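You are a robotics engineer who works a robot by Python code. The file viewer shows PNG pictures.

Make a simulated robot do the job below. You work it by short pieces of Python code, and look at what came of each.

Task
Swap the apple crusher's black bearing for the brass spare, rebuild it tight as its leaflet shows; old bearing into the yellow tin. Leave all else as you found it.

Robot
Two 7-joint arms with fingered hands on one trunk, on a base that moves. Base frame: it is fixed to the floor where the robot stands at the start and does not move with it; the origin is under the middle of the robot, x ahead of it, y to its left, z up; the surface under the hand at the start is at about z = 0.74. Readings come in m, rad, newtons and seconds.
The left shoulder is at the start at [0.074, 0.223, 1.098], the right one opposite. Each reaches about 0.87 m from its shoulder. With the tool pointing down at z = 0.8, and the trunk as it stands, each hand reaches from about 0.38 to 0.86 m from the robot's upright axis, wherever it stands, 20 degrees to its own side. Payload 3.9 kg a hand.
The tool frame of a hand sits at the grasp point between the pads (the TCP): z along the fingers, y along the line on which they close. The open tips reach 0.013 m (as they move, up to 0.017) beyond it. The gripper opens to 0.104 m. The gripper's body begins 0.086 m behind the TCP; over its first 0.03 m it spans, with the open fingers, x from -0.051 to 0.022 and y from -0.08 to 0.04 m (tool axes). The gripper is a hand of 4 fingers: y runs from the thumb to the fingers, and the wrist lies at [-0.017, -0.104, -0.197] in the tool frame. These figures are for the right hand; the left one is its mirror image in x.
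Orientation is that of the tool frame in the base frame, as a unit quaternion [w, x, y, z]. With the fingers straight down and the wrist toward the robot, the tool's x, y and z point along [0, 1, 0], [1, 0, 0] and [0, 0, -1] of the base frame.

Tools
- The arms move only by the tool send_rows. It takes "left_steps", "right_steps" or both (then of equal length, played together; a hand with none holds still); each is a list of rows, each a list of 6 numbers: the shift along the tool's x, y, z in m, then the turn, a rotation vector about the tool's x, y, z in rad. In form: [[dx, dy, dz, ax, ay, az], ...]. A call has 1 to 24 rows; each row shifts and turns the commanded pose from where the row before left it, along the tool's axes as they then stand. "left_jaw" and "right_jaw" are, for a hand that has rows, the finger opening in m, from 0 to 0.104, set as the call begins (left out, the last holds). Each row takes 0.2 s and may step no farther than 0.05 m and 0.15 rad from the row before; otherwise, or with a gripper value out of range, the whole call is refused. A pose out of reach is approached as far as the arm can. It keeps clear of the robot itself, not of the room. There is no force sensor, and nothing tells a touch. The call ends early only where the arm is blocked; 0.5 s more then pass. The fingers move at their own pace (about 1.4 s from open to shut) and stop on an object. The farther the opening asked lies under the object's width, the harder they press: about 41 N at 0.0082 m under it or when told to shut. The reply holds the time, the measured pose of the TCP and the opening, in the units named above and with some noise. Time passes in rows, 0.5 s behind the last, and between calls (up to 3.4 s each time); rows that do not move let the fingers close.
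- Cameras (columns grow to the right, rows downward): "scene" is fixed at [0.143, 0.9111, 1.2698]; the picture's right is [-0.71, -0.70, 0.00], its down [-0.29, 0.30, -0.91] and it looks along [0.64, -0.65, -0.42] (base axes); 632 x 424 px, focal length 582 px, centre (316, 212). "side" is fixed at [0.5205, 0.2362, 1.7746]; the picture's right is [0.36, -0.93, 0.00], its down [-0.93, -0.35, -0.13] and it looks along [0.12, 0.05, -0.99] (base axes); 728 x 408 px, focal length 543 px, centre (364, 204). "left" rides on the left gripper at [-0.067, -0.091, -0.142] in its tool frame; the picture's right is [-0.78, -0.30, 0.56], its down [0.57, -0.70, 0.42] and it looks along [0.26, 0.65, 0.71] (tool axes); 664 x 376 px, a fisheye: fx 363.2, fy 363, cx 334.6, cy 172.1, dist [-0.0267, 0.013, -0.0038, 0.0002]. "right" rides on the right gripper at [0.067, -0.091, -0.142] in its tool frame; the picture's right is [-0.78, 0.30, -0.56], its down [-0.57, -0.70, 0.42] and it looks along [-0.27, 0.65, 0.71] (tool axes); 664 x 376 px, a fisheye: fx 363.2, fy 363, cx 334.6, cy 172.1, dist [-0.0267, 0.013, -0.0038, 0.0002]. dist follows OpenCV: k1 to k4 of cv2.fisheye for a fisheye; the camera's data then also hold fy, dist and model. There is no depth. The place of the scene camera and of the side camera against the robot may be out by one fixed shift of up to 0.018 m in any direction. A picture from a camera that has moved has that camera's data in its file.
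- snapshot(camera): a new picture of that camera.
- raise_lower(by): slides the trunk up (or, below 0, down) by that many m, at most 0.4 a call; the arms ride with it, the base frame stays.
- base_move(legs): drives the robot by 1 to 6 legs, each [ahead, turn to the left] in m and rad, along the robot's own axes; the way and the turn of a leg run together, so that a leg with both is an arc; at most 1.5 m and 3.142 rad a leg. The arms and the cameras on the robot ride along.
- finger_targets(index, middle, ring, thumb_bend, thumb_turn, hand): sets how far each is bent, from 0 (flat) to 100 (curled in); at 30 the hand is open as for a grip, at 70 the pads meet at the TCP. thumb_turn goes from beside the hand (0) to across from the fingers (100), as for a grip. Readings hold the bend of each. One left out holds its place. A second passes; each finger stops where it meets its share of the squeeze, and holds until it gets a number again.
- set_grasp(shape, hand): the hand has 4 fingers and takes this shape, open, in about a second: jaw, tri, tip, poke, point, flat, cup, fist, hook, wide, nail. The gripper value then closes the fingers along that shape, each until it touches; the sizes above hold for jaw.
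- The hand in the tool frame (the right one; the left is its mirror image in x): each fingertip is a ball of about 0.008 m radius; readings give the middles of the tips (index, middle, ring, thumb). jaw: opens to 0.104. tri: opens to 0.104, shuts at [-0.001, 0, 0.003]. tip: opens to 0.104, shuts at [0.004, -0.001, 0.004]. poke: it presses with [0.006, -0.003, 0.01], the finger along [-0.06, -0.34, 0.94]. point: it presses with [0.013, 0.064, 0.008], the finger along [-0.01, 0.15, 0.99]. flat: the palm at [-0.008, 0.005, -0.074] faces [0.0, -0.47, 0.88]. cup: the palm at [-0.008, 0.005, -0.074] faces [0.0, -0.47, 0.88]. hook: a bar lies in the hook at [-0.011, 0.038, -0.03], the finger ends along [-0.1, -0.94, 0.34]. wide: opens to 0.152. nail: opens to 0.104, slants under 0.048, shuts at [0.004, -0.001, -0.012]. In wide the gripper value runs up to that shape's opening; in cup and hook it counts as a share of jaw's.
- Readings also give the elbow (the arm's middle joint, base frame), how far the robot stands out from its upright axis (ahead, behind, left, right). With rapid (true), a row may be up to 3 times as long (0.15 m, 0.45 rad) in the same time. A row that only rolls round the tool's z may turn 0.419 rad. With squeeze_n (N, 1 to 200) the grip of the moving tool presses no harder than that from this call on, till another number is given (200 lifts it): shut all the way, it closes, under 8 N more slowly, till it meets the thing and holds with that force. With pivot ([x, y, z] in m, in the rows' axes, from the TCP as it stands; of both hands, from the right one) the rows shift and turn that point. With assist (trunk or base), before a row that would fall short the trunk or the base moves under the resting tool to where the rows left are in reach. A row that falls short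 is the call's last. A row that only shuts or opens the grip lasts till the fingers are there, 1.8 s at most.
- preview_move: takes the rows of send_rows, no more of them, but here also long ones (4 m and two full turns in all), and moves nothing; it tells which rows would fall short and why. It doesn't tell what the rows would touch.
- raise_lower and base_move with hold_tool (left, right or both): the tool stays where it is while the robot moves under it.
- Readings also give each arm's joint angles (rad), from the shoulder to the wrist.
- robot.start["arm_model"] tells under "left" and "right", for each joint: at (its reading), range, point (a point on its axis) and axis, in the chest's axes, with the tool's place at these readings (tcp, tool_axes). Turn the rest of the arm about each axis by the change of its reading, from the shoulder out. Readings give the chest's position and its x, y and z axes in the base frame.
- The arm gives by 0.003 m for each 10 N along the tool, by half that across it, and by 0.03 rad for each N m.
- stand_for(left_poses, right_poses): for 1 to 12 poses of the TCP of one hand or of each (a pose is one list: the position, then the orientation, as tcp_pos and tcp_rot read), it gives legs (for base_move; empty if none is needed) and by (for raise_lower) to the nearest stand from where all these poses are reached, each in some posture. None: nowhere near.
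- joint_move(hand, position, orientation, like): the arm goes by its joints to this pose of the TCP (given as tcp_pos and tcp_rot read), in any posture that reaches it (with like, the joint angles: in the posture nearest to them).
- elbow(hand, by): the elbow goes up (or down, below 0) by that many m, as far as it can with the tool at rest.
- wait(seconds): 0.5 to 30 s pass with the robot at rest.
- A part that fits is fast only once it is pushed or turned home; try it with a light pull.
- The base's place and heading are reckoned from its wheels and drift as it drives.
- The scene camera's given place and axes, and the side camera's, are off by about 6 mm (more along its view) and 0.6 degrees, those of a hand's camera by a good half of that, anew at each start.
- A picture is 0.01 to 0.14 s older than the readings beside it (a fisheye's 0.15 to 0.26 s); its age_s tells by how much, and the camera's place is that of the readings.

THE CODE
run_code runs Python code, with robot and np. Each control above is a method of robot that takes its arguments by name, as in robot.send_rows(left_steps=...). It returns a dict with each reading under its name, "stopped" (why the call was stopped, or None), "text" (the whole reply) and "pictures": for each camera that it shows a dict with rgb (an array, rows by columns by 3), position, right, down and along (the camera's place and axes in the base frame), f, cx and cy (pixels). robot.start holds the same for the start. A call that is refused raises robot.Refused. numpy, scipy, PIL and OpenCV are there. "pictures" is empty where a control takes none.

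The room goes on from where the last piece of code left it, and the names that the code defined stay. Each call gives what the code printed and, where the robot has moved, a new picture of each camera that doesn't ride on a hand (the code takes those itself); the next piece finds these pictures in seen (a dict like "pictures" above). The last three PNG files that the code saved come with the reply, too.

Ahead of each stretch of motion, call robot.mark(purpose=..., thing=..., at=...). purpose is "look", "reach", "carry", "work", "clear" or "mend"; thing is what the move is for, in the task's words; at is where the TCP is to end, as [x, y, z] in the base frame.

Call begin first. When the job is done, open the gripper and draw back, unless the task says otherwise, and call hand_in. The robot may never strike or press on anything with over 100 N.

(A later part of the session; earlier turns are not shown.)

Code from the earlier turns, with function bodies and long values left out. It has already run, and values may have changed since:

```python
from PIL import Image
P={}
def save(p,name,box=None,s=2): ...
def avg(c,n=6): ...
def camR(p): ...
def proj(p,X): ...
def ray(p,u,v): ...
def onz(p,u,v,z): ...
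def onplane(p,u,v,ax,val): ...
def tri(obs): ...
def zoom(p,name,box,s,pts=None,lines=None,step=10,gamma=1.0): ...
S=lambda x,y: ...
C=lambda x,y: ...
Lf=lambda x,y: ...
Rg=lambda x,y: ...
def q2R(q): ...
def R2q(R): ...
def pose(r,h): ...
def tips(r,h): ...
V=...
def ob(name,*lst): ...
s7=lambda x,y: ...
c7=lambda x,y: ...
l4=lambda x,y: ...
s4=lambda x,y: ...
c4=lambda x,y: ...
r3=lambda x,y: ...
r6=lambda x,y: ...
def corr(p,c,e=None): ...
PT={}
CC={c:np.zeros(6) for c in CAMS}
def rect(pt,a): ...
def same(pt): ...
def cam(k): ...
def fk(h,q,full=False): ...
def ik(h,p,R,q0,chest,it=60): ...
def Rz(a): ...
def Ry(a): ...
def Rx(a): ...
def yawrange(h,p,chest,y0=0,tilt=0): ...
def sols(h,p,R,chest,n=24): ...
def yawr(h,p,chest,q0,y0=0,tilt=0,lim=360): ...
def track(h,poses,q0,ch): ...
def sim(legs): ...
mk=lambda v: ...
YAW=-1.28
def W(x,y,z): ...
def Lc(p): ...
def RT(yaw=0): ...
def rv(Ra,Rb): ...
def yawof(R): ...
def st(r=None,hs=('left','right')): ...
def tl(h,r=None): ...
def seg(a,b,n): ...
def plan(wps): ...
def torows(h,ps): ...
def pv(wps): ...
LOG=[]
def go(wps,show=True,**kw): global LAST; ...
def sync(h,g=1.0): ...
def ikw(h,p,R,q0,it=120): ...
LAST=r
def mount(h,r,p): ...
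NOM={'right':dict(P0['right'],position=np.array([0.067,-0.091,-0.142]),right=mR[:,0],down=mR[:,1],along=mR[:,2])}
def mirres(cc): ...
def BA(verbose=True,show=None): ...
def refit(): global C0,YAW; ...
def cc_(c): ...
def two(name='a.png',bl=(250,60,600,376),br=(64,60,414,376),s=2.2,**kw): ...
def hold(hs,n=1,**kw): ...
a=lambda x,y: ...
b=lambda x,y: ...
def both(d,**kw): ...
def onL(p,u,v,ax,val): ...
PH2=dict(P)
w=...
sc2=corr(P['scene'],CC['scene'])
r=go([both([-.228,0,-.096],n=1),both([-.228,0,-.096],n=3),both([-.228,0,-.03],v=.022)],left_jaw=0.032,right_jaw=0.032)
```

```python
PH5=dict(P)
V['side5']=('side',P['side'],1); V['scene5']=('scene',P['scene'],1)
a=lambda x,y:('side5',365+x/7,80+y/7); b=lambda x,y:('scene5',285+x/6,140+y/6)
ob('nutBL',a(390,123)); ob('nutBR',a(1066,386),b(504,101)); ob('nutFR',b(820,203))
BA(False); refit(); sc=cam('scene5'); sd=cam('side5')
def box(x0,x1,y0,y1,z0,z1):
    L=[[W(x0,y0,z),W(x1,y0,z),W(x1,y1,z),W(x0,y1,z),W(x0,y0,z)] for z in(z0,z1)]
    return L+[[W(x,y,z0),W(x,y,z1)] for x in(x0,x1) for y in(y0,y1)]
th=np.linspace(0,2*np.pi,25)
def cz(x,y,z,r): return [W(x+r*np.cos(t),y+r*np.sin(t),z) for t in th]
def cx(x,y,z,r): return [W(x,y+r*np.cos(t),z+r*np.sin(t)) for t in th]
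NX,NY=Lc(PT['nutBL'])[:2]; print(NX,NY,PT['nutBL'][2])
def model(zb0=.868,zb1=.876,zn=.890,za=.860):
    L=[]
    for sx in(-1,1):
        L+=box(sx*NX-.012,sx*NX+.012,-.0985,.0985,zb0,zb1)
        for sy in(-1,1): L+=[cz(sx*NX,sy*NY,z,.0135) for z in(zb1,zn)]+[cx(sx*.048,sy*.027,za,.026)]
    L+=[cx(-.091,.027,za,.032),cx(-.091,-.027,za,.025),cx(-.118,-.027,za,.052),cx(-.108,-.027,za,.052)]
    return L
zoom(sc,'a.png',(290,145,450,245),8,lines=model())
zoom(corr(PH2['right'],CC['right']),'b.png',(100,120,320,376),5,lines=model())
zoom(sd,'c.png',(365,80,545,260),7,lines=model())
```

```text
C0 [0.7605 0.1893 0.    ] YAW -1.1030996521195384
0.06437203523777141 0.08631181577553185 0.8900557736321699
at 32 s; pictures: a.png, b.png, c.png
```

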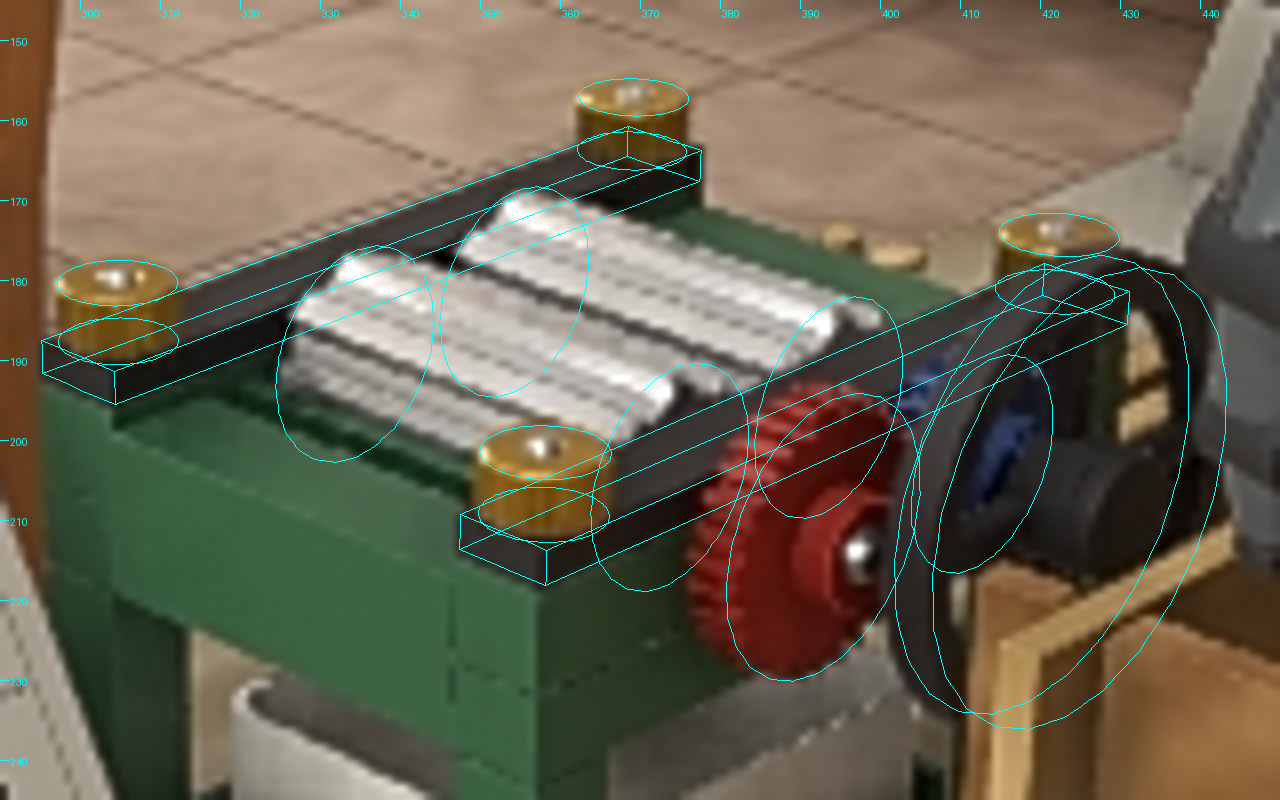

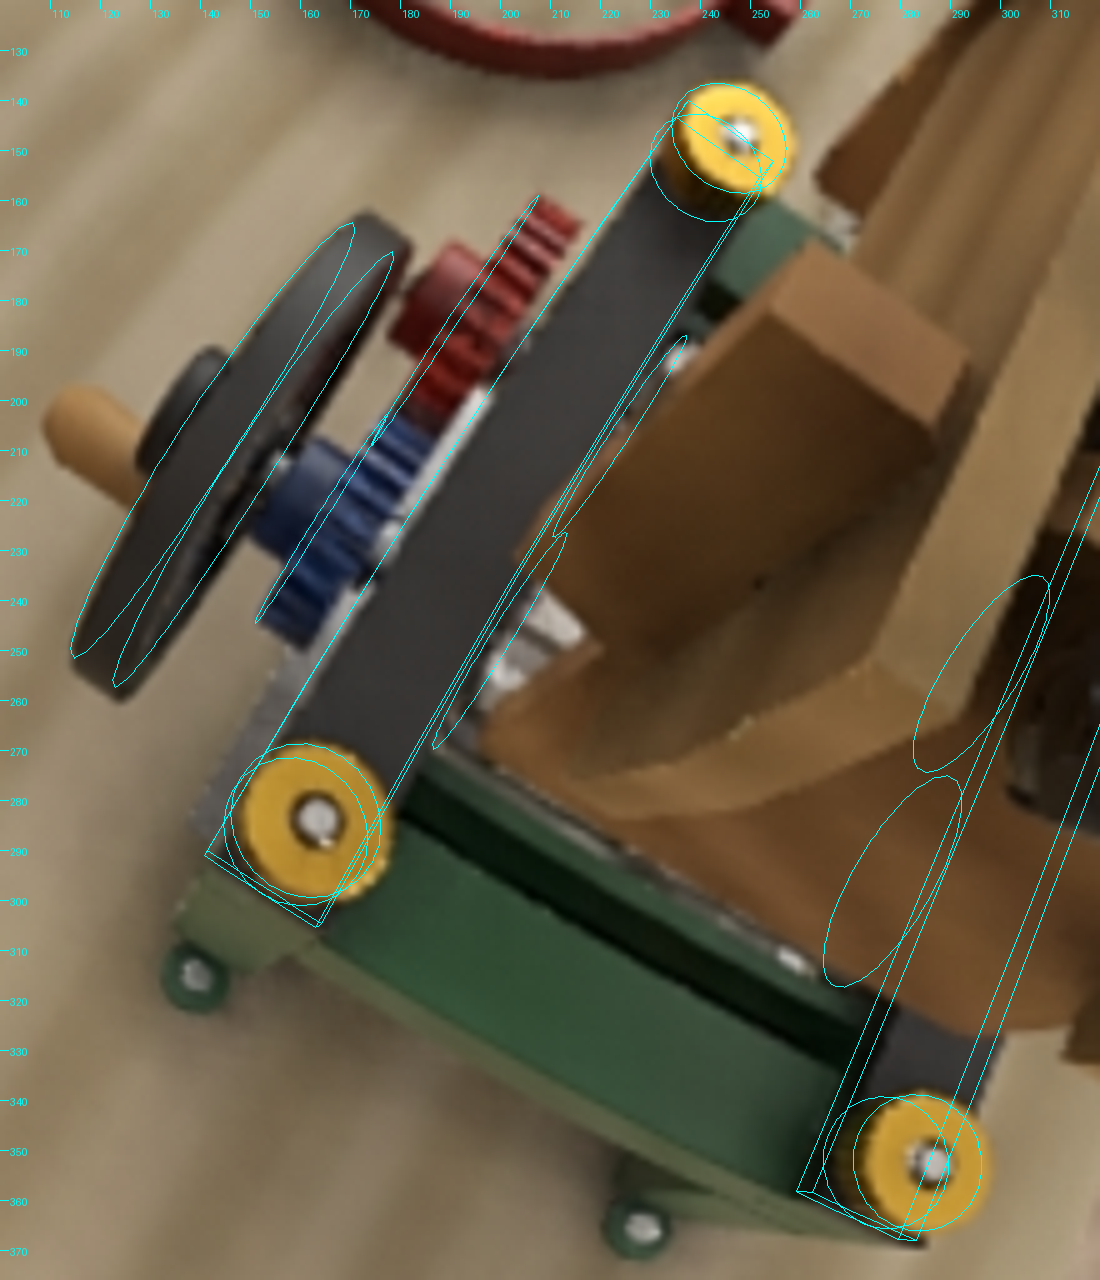

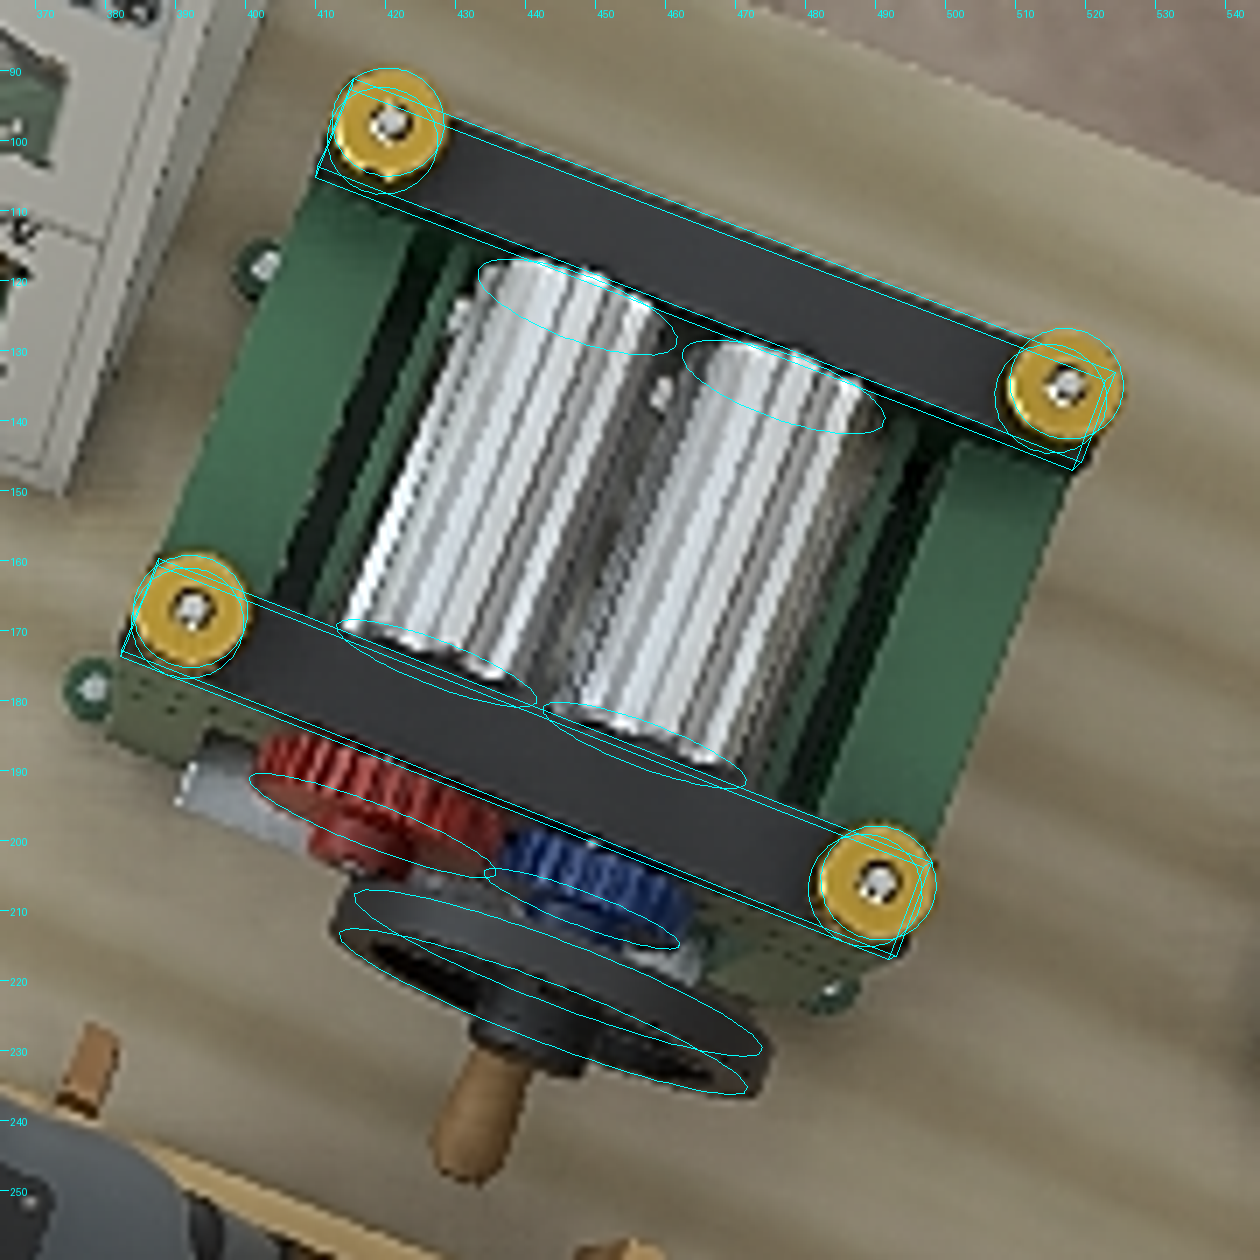

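```python
def offs(h,n=8):
    return np.mean([(l[1][h][2]-l[1][h][0]) for l in LOG[-n:]],0)@Rz(YAW)*1000
print([ (l[0],((l[1]['left'][2]-l[1]['left'][0])*1000).round(1),((l[1]['right'][2]-l[1]['right'][0])*1000).round(1)) for l in LOG])
NUT={'FL':(-NX,NY),'FR':(-NX,-NY),'BL':(NX,NY),'BR':(NX,-NY)}
robot.mark(purpose='reach',thing='front right nut',at=[float(x) for x in W(*NUT['FR'],.892)])
w=[dict(right=(W(-.16,-.1,.965),RT(30)),left=(W(-.24,.14,.96),RT(-80))),dict(right=(W(*NUT['FR'],.95),RT(-40)))]
pv(w); r=go(w)
r=LAST=robot.set_grasp(shape='tri',hand='right'); print(r['right_fingertips'],r['right_bend'],r['right_opening'])
P['right']=avg('right',3); zoom(cc_('right'),'a.png',(0,0,664,376),2,lines=model(),step=50)
```

```text
[(18.4, array([-0.7,  1.9,  1.4]), array([-0.5,  1.1, -0.1])), (20.2, array([0.4, 0.3, 1.2]), array([-0.4,  0. ,  0.8])), (21.9, array([ 0.6, -0.2,  1.4]), array([-0.7,  2. ,  0.7])), (23.7, array([-0.5, -0.9,  0.7]), array([-0.4,  0.5,  0.6])), (25.3, array([ 1.3, -0.6,  0.4]), array([1. , 0.6, 0.4])), (29.6, array([ 1.5, -1.8,  0.6]), array([ 1.4, -0.2,  0.3])), (30.5, array([-0.4, -1.3,  3. ]), array([-0.8,  0.6,  4.1])), (32.4, array([ 0.8, -2.6,  0.4]), array([-0.1, -0.5,  1.2]))]
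17 every row is in reach
left fingertips at the last pose, as now bent (base frame): [[0.519, 0.308, 0.957], [0.539, 0.31, 0.957], [0.559, 0.314, 0.961], [0.52, 0.357, 0.958]]
right fingertips at the last pose, as now bent (base frame): [[0.718, 0.096, 0.947], [0.706, 0.08, 0.947], [0.692, 0.064, 0.951], [0.676, 0.121, 0.948]]
t=36.3 left L=[-0.2373  0.1386  0.9602] yaw=-80.2 err(mm,L)=[ 2.7 -1.4  0.2] rot(deg)=[ 0.   0.  -0.2] op=0.0314 bend=[58.0, 58.0, 58.0, 58.0, 100.0] q=[-0.24  0.12 -0.13  2.51  0.77 -1.93 -0.88]
t=36.3 right L=[-0.065  -0.0877  0.9494] yaw=-40.1 err(mm,L)=[-0.6 -1.4 -0.6] rot(deg)=[-0.2  0.1 -0.1] op=0.0326 bend=[59.0, 58.0, 58.0, 58.0, 100.0] q=[ 0.34  0.13 -0.73  1.82 -0.35 -1.89  1.35]
[[0.0124, 0.0586, 0.0033], [-0.0113, 0.0592, 0.0031], [-0.0301, -0.0065, -0.0514], [-0.0001, -0.0591, 0.0009]] [31.0, 30.0, 93.0, 35.0, 98.0] 0.0967
at 37 s; pictures: scene, side, a.png
```

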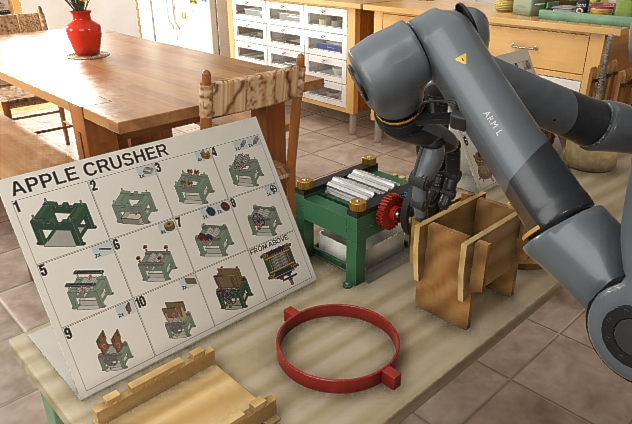

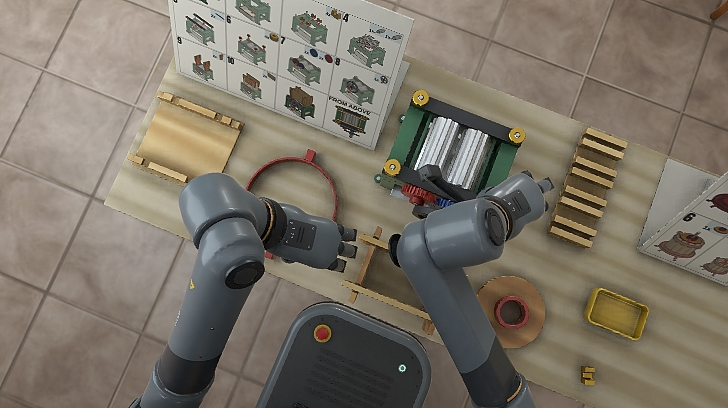

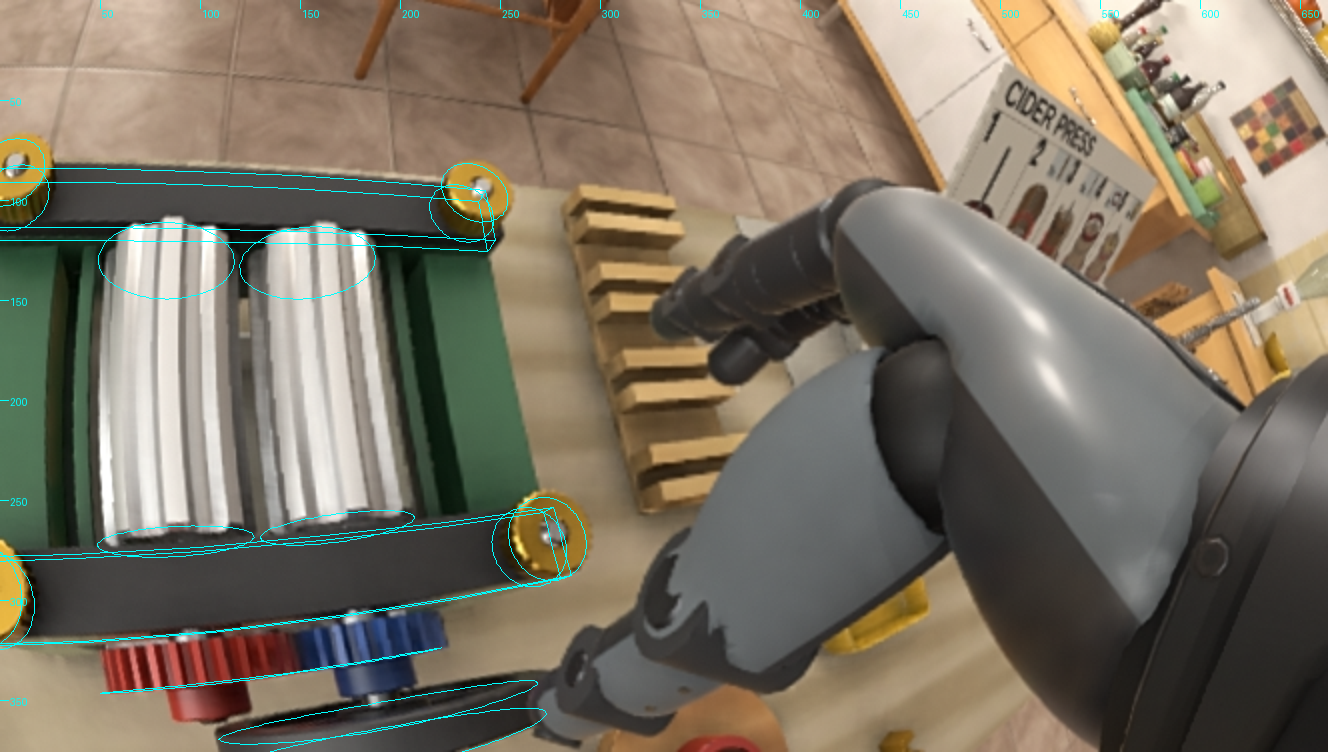

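```python
V['right6']=('right',P['right'],1); zoom(cam('right6'),'b.png',(0,60,330,330),4,pts=[PT['nut'+k] for k in NUT],step=20)
r=go([dict(right=(W(*NUT['FR'],.925),None),n=5),dict(right=(W(*NUT['FR'],.8905),None),v=.009)],right_jaw=0.04)
print(r['right_fingertips'],tl('right'))
P['right']=avg('right',3); zoom(cc_('right'),'a.png',(220,150,420,330),6,lines=[cz(*NUT['FR'],z,.0135) for z in(.876,.889)],step=10)
```

```text
t=39.5 right L=[-0.0651 -0.0861  0.8906] yaw=-39.9 err(mm,L)=[-0.7  0.2  0.1] rot(deg)=[-0.2  0.1  0.1] op=0.0393 bend=[55.0, 55.0, 95.0, 55.0, 100.0] q=[ 0.28  0.15 -0.77  1.72 -0.35 -1.75  1.44]
[[0.0096, 0.0271, 0.0046], [-0.0113, 0.0273, 0.0044], [-0.0303, -0.0075, -0.053], [-0.0002, -0.029, 0.0033]] [[-0.0382 -0.0961  0.886 ]
 [-0.0514 -0.1123  0.8863]
 [-0.0902 -0.1044  0.9437]
 [-0.0875 -0.0677  0.8873]]
at 39 s; pictures: scene, side, b.png, a.png
```

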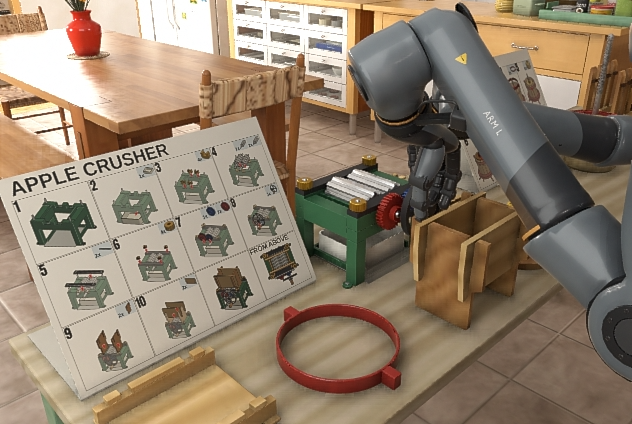

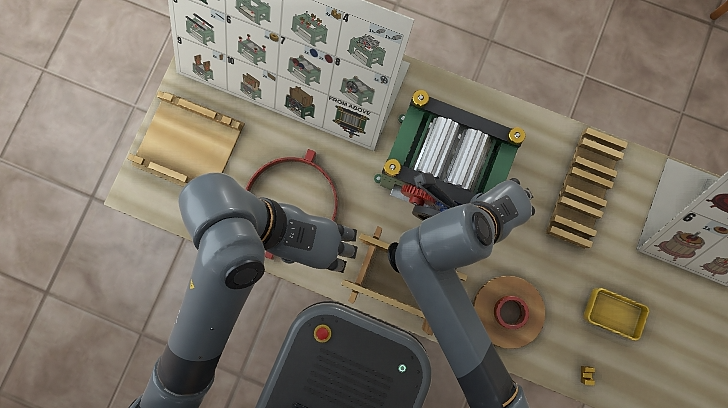

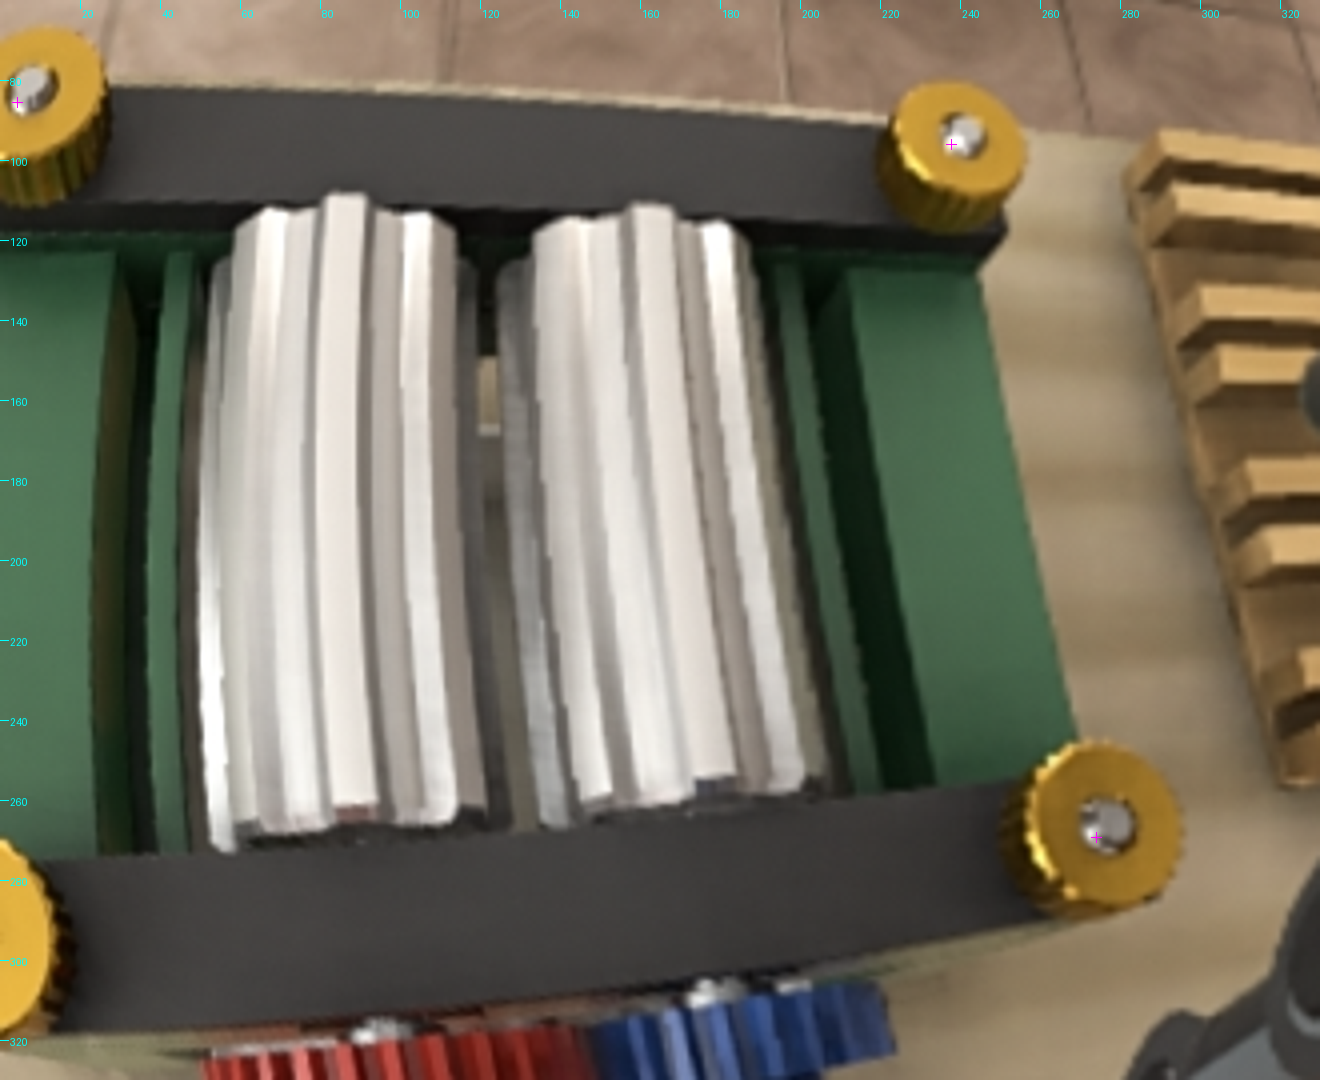

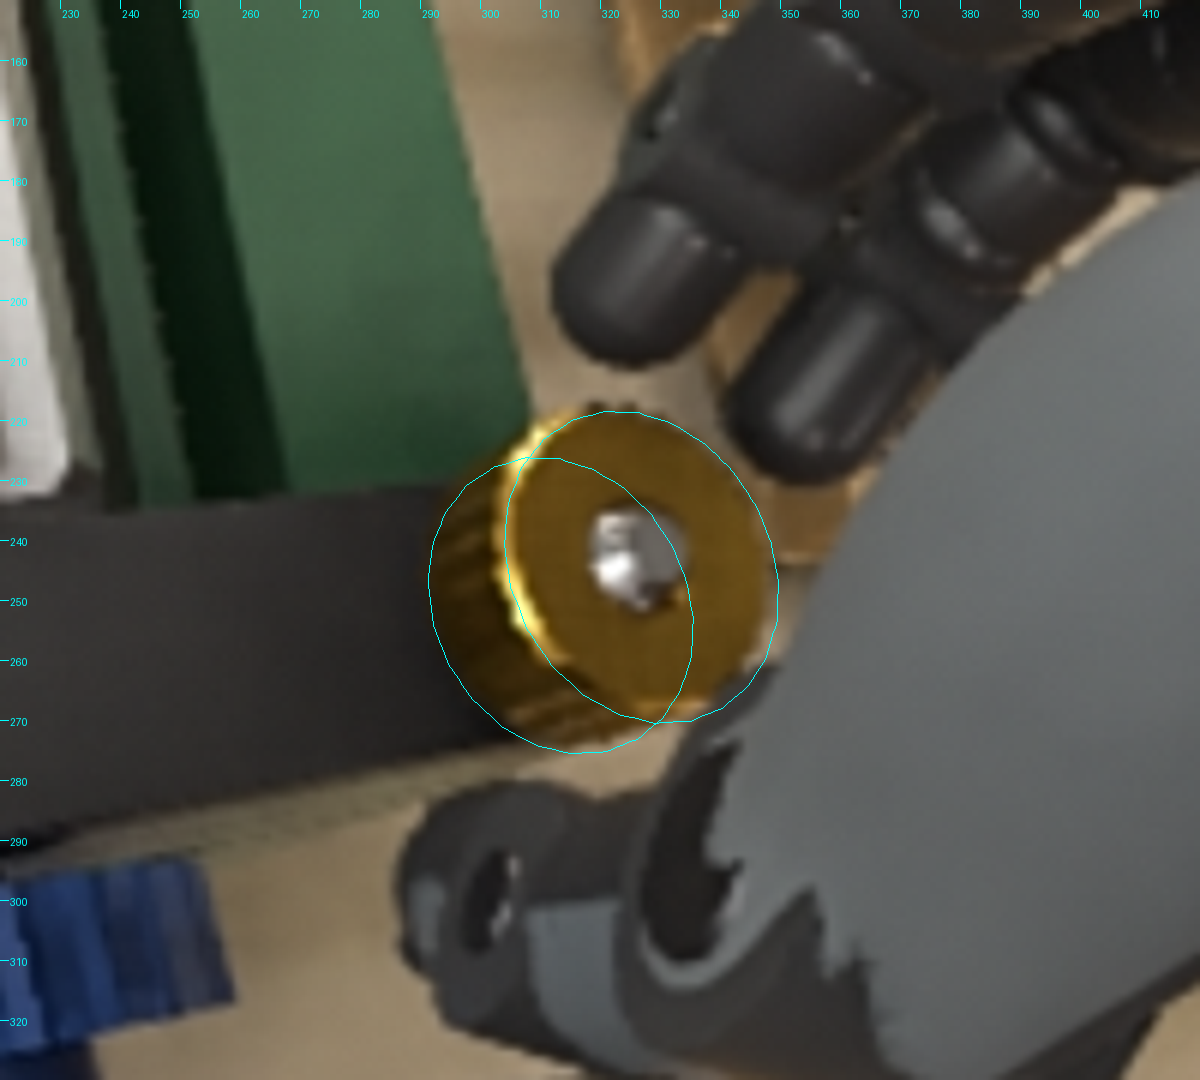

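```python
ob('nutBL',('right6',33/4,60+88/4)); ob('nutBR',('right6',964/4,60+134/4)); ob('nutFR',('right6',1108/4,60+824/4))
V['right7']=('right',P['right'],1); ob('nutFR',('right7',220+640/6,150+549/6))
robot.mark(purpose='work',thing='front right nut',at=[float(x) for x in W(*NUT['FR'],.892)])
r=hold(['right'],right_jaw=0.0,squeeze_n=40); print(r['right_fingertips'])
def nutpic(h,n,dz=0,name=None,s=4):
    P[h]=avg(h,2); bx=(240,160,400,320) if h=='right' else (269,160,429,320)
    return zoom(cc_(h),name,bx,s,lines=[cz(*NUT[n],z+dz,.0135) for z in(.876,.889)],step=20)
def strip(ims,name='a.png'):
    im=Image.new('RGB',(sum(i.width for i in ims),max(i.height for i in ims))); x=0
    for i in ims: im.paste(i,(x,0)); x+=i.width
    im.save(name)
i1=nutpic('right','FR',s=5)
def arc(h,xy,y0,y1,z0,z1,w=0.145):
    n=int(np.ceil(abs(np.radians(y1-y0))/w-1e-6))
    return [dict({h:(W(*xy,z0+(z1-z0)*k/n),RT(y0+(y1-y0)*k/n))},w=w+.004) for k in range(1,n+1)]
w=arc('right',NUT['FR'],-40,150,.8905,.8915); pv(w)
r=go(w); print(r['right_fingertips'])
strip([i1,nutpic('right','FR',s=5)])
```

```text
t=41.2 right L=[-0.0635 -0.086   0.8915] yaw=-39.9 err(mm,L)=[0.9 0.3 1. ] rot(deg)=[-0.4  0.1  0.1] op=0.0163 bend=[63.0, 63.0, 98.0, 63.0, 100.0] q=[ 0.28  0.15 -0.78  1.72 -0.36 -1.75  1.44]
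[[0.008, 0.018, 0.0034], [-0.0111, 0.017, 0.0042], [-0.0294, -0.007, -0.0583], [-0.0006, -0.0155, 0.0026]]
23 every row is in reach
right fingertips at the last pose, as now bent (base frame): [[0.675, 0.107, 0.888], [0.686, 0.122, 0.888], [0.716, 0.126, 0.951], [0.709, 0.097, 0.89]]
t=46.3 right L=[-0.0676 -0.0757  0.8936] yaw=150.3 err(mm,L)=[-3.2 10.6  2.1] rot(deg)=[0.9 0.3 0.3] op=0.0 bend=[69.0, 76.0, 100.0, 81.0, 100.0] q=[ 0.96  0.53 -0.98  1.3   1.72 -1.67 -1.79]
[[0.0076, 0.0087, 0.0046], [-0.0105, -0.0063, -0.0037], [-0.0305, -0.0054, -0.0634], [0.0002, 0.0101, -0.0045]]
at 46 s; pictures: scene, side, a.png
```

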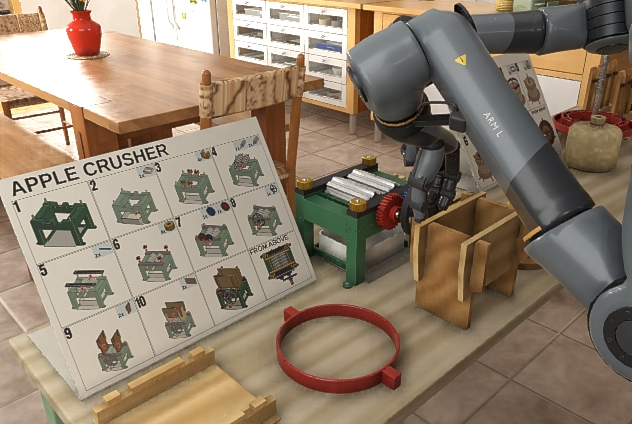

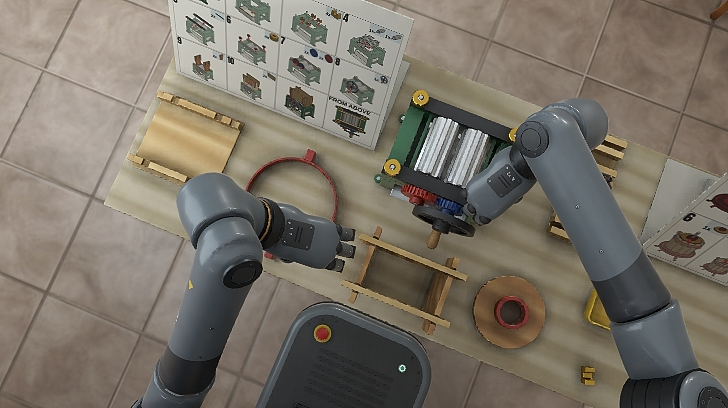

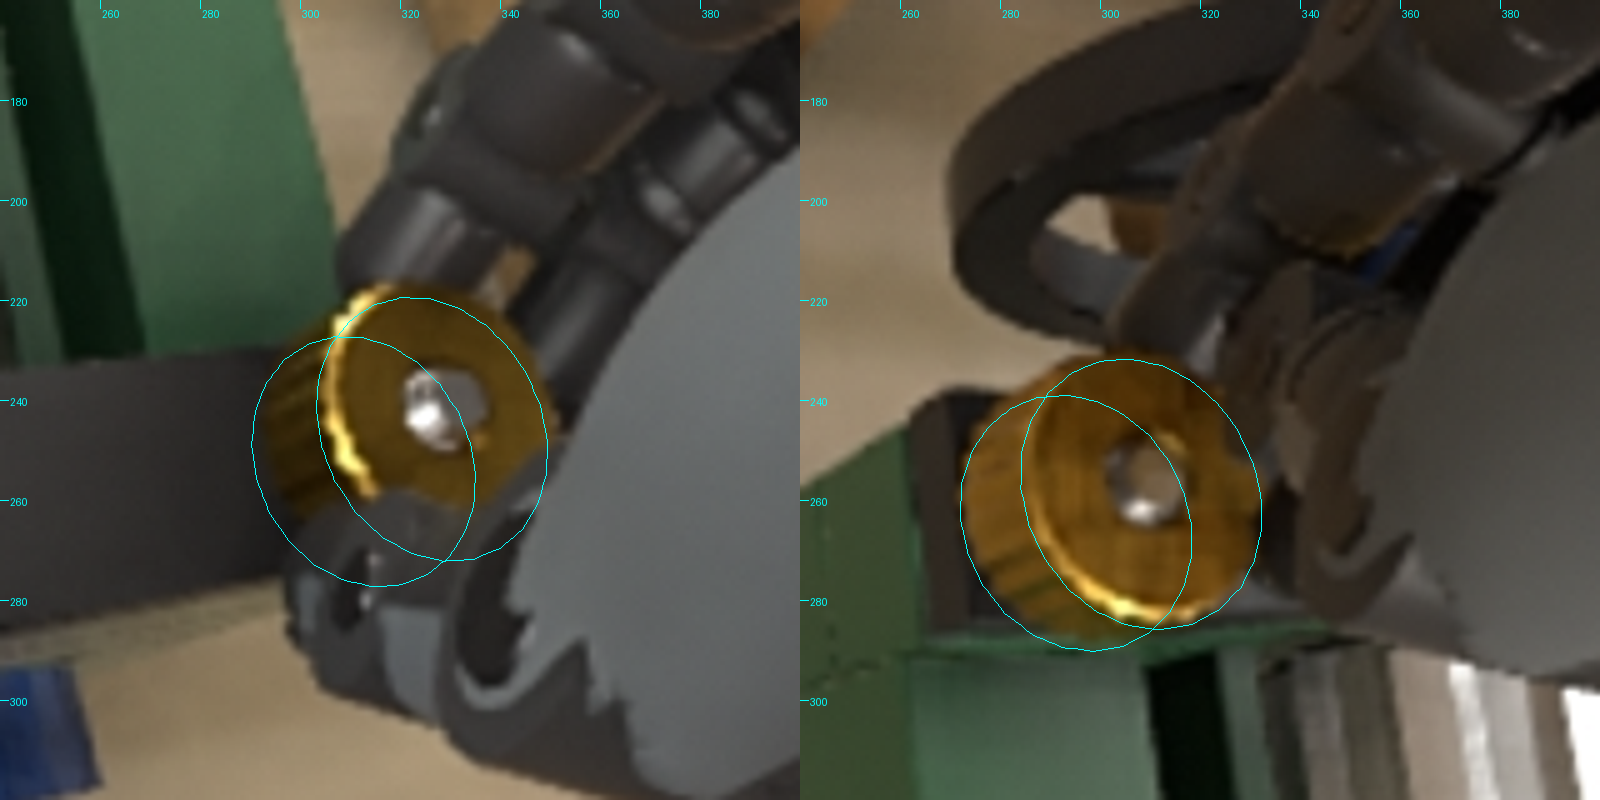

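```python
robot.mark(purpose='mend',thing='front right nut',at=[float(x) for x in W(*NUT['FR'],.92)])
x,y=NUT['FR']
r=go([dict(right=(W(x-.005,y+.015,.894),None),n=2),dict(right=(W(x-.005,y+.015,.918),None),n=2)])
r=go([dict(right=(W(x,y,.92),None),n=3)],right_jaw=0.04); print(r['right_fingertips'])
P['right']=avg('right',3); zoom(cc_('right'),'a.png',(220,170,380,330),7,lines=[cz(*NUT['FR'],z,.0135) for z in(.876,.889)],step=10)
zoom(avg('side',3),'b.png',(365,80,545,260),5)
```

```text
t=47.6 right L=[-0.0692 -0.0707  0.9182] yaw=149.8 err(mm,L)=[0.2 0.6 0.2] rot(deg)=[ 0.   0.2 -0.2] op=0.0 bend=[70.0, 76.0, 100.0, 81.0, 100.0] q=[ 0.99  0.55 -0.98  1.36  1.75 -1.68 -1.71]
t=48.7 right L=[-0.0639 -0.0863  0.9201] yaw=149.9 err(mm,L)=[0.5 0.  0.1] rot(deg)=[ 0.   0.2 -0.1] op=0.0399 bend=[54.0, 55.0, 95.0, 56.0, 100.0] q=[ 0.98  0.58 -0.97  1.35  1.75 -1.7  -1.74]
[[0.0091, 0.0276, 0.0032], [-0.011, 0.0266, 0.003], [-0.0297, -0.0069, -0.054], [0.0004, -0.0284, 0.0031]]
at 49 s; pictures: scene, side, a.png, b.png
```

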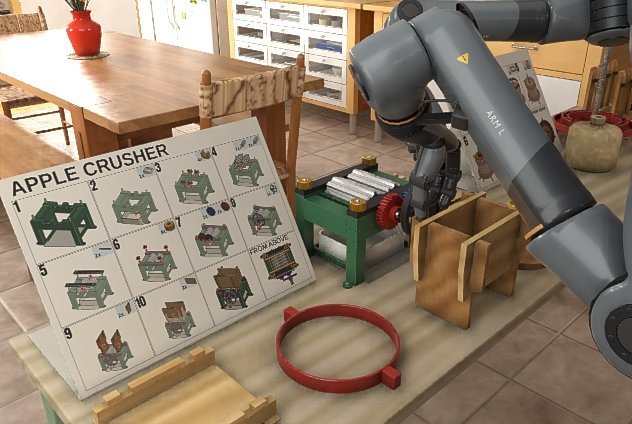

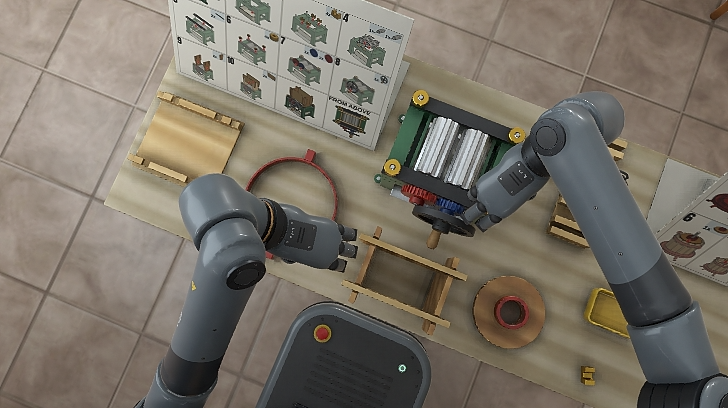

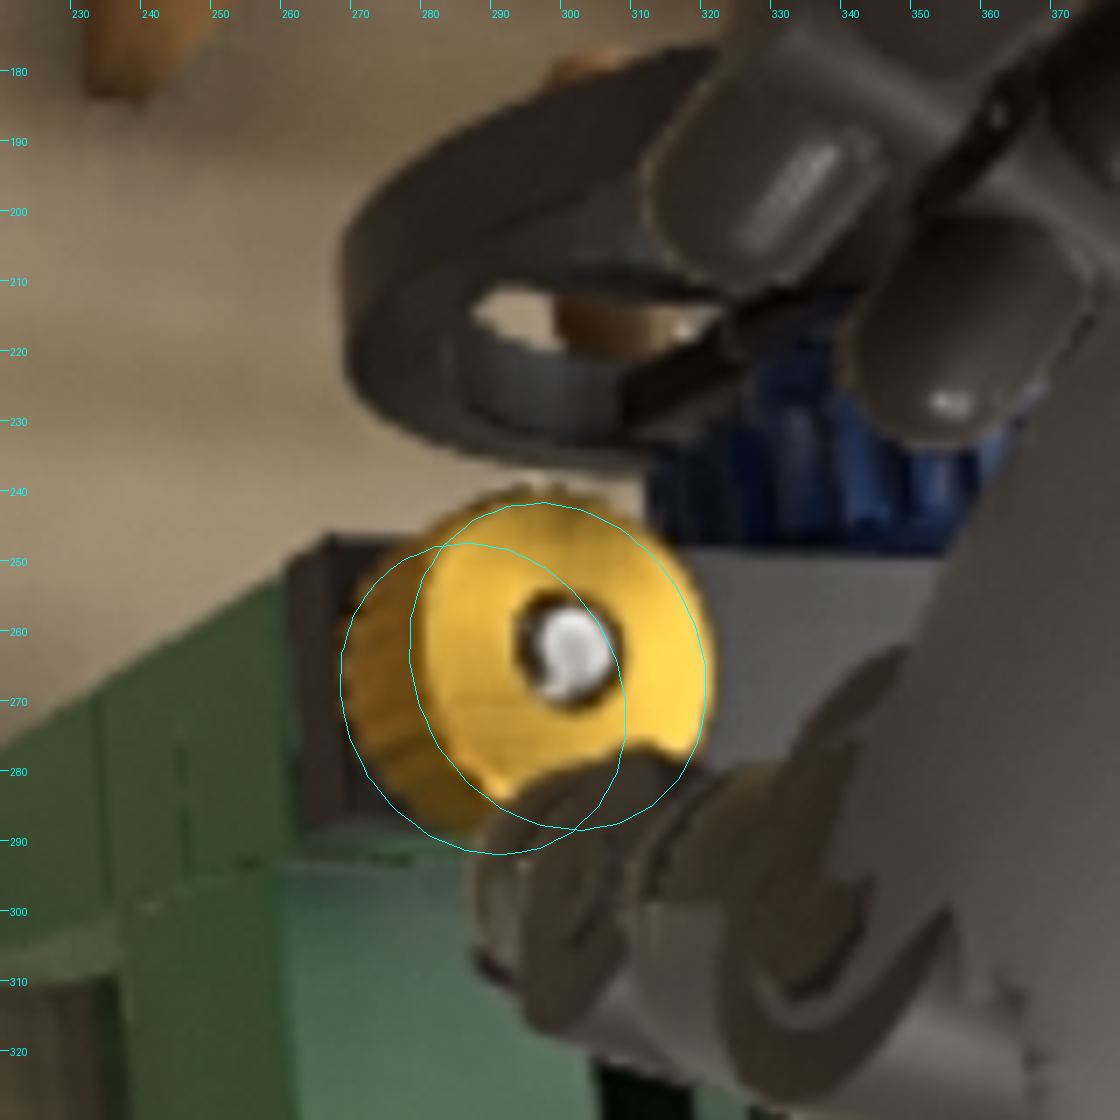

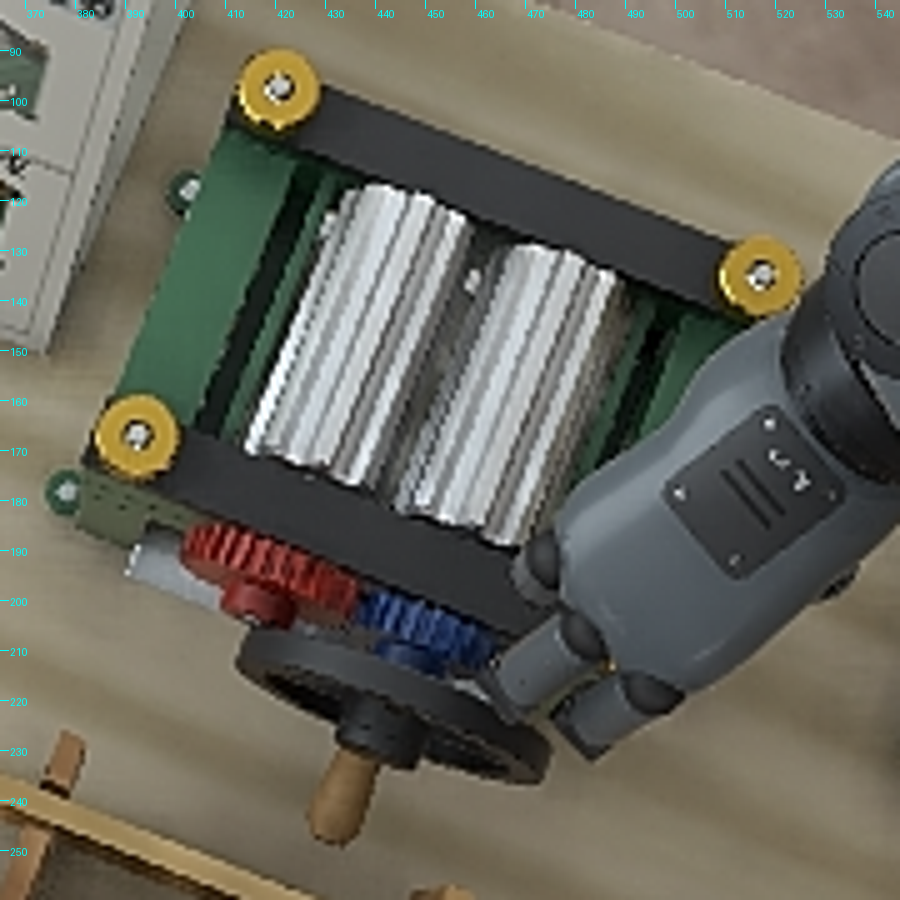

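```python
V['right8']=('right',P['right'],1); ob('nutFR',('right8',220+574/7,170+651/7))
cr=corr(NOM['right'],CC['right']); print(cr['position'])
ft=np.array(LAST['right_fingertips']); print(proj(cr,ft))
zoom(dict(cr,rgb=P['right']['rgb']),'a.png',(270,160,400,330),7,pts=ft,lines=[[f+0.008*(np.cos(t)*cr['right']+np.sin(t)*cr['down']) for t in th] for f in ft[[0,1,3]]])
P['scene']=avg('scene',4); P['left']=avg('left',3)
zoom(cc_('scene'),'b.png',(370,100,480,230),8,pts=tips(LAST,'right'))
zoom(cc_('left'),'c.png',(0,0,664,376),2,pts=tips(LAST,'right'),step=50)
```

```text
[ 0.0656 -0.0857 -0.1396]
[[331.1548 194.5489]
 [359.7629 216.2154]
 [457.9639 257.2117]
 [308.8253 296.6742]]
at 49 s; pictures: a.png, b.png, c.png
```

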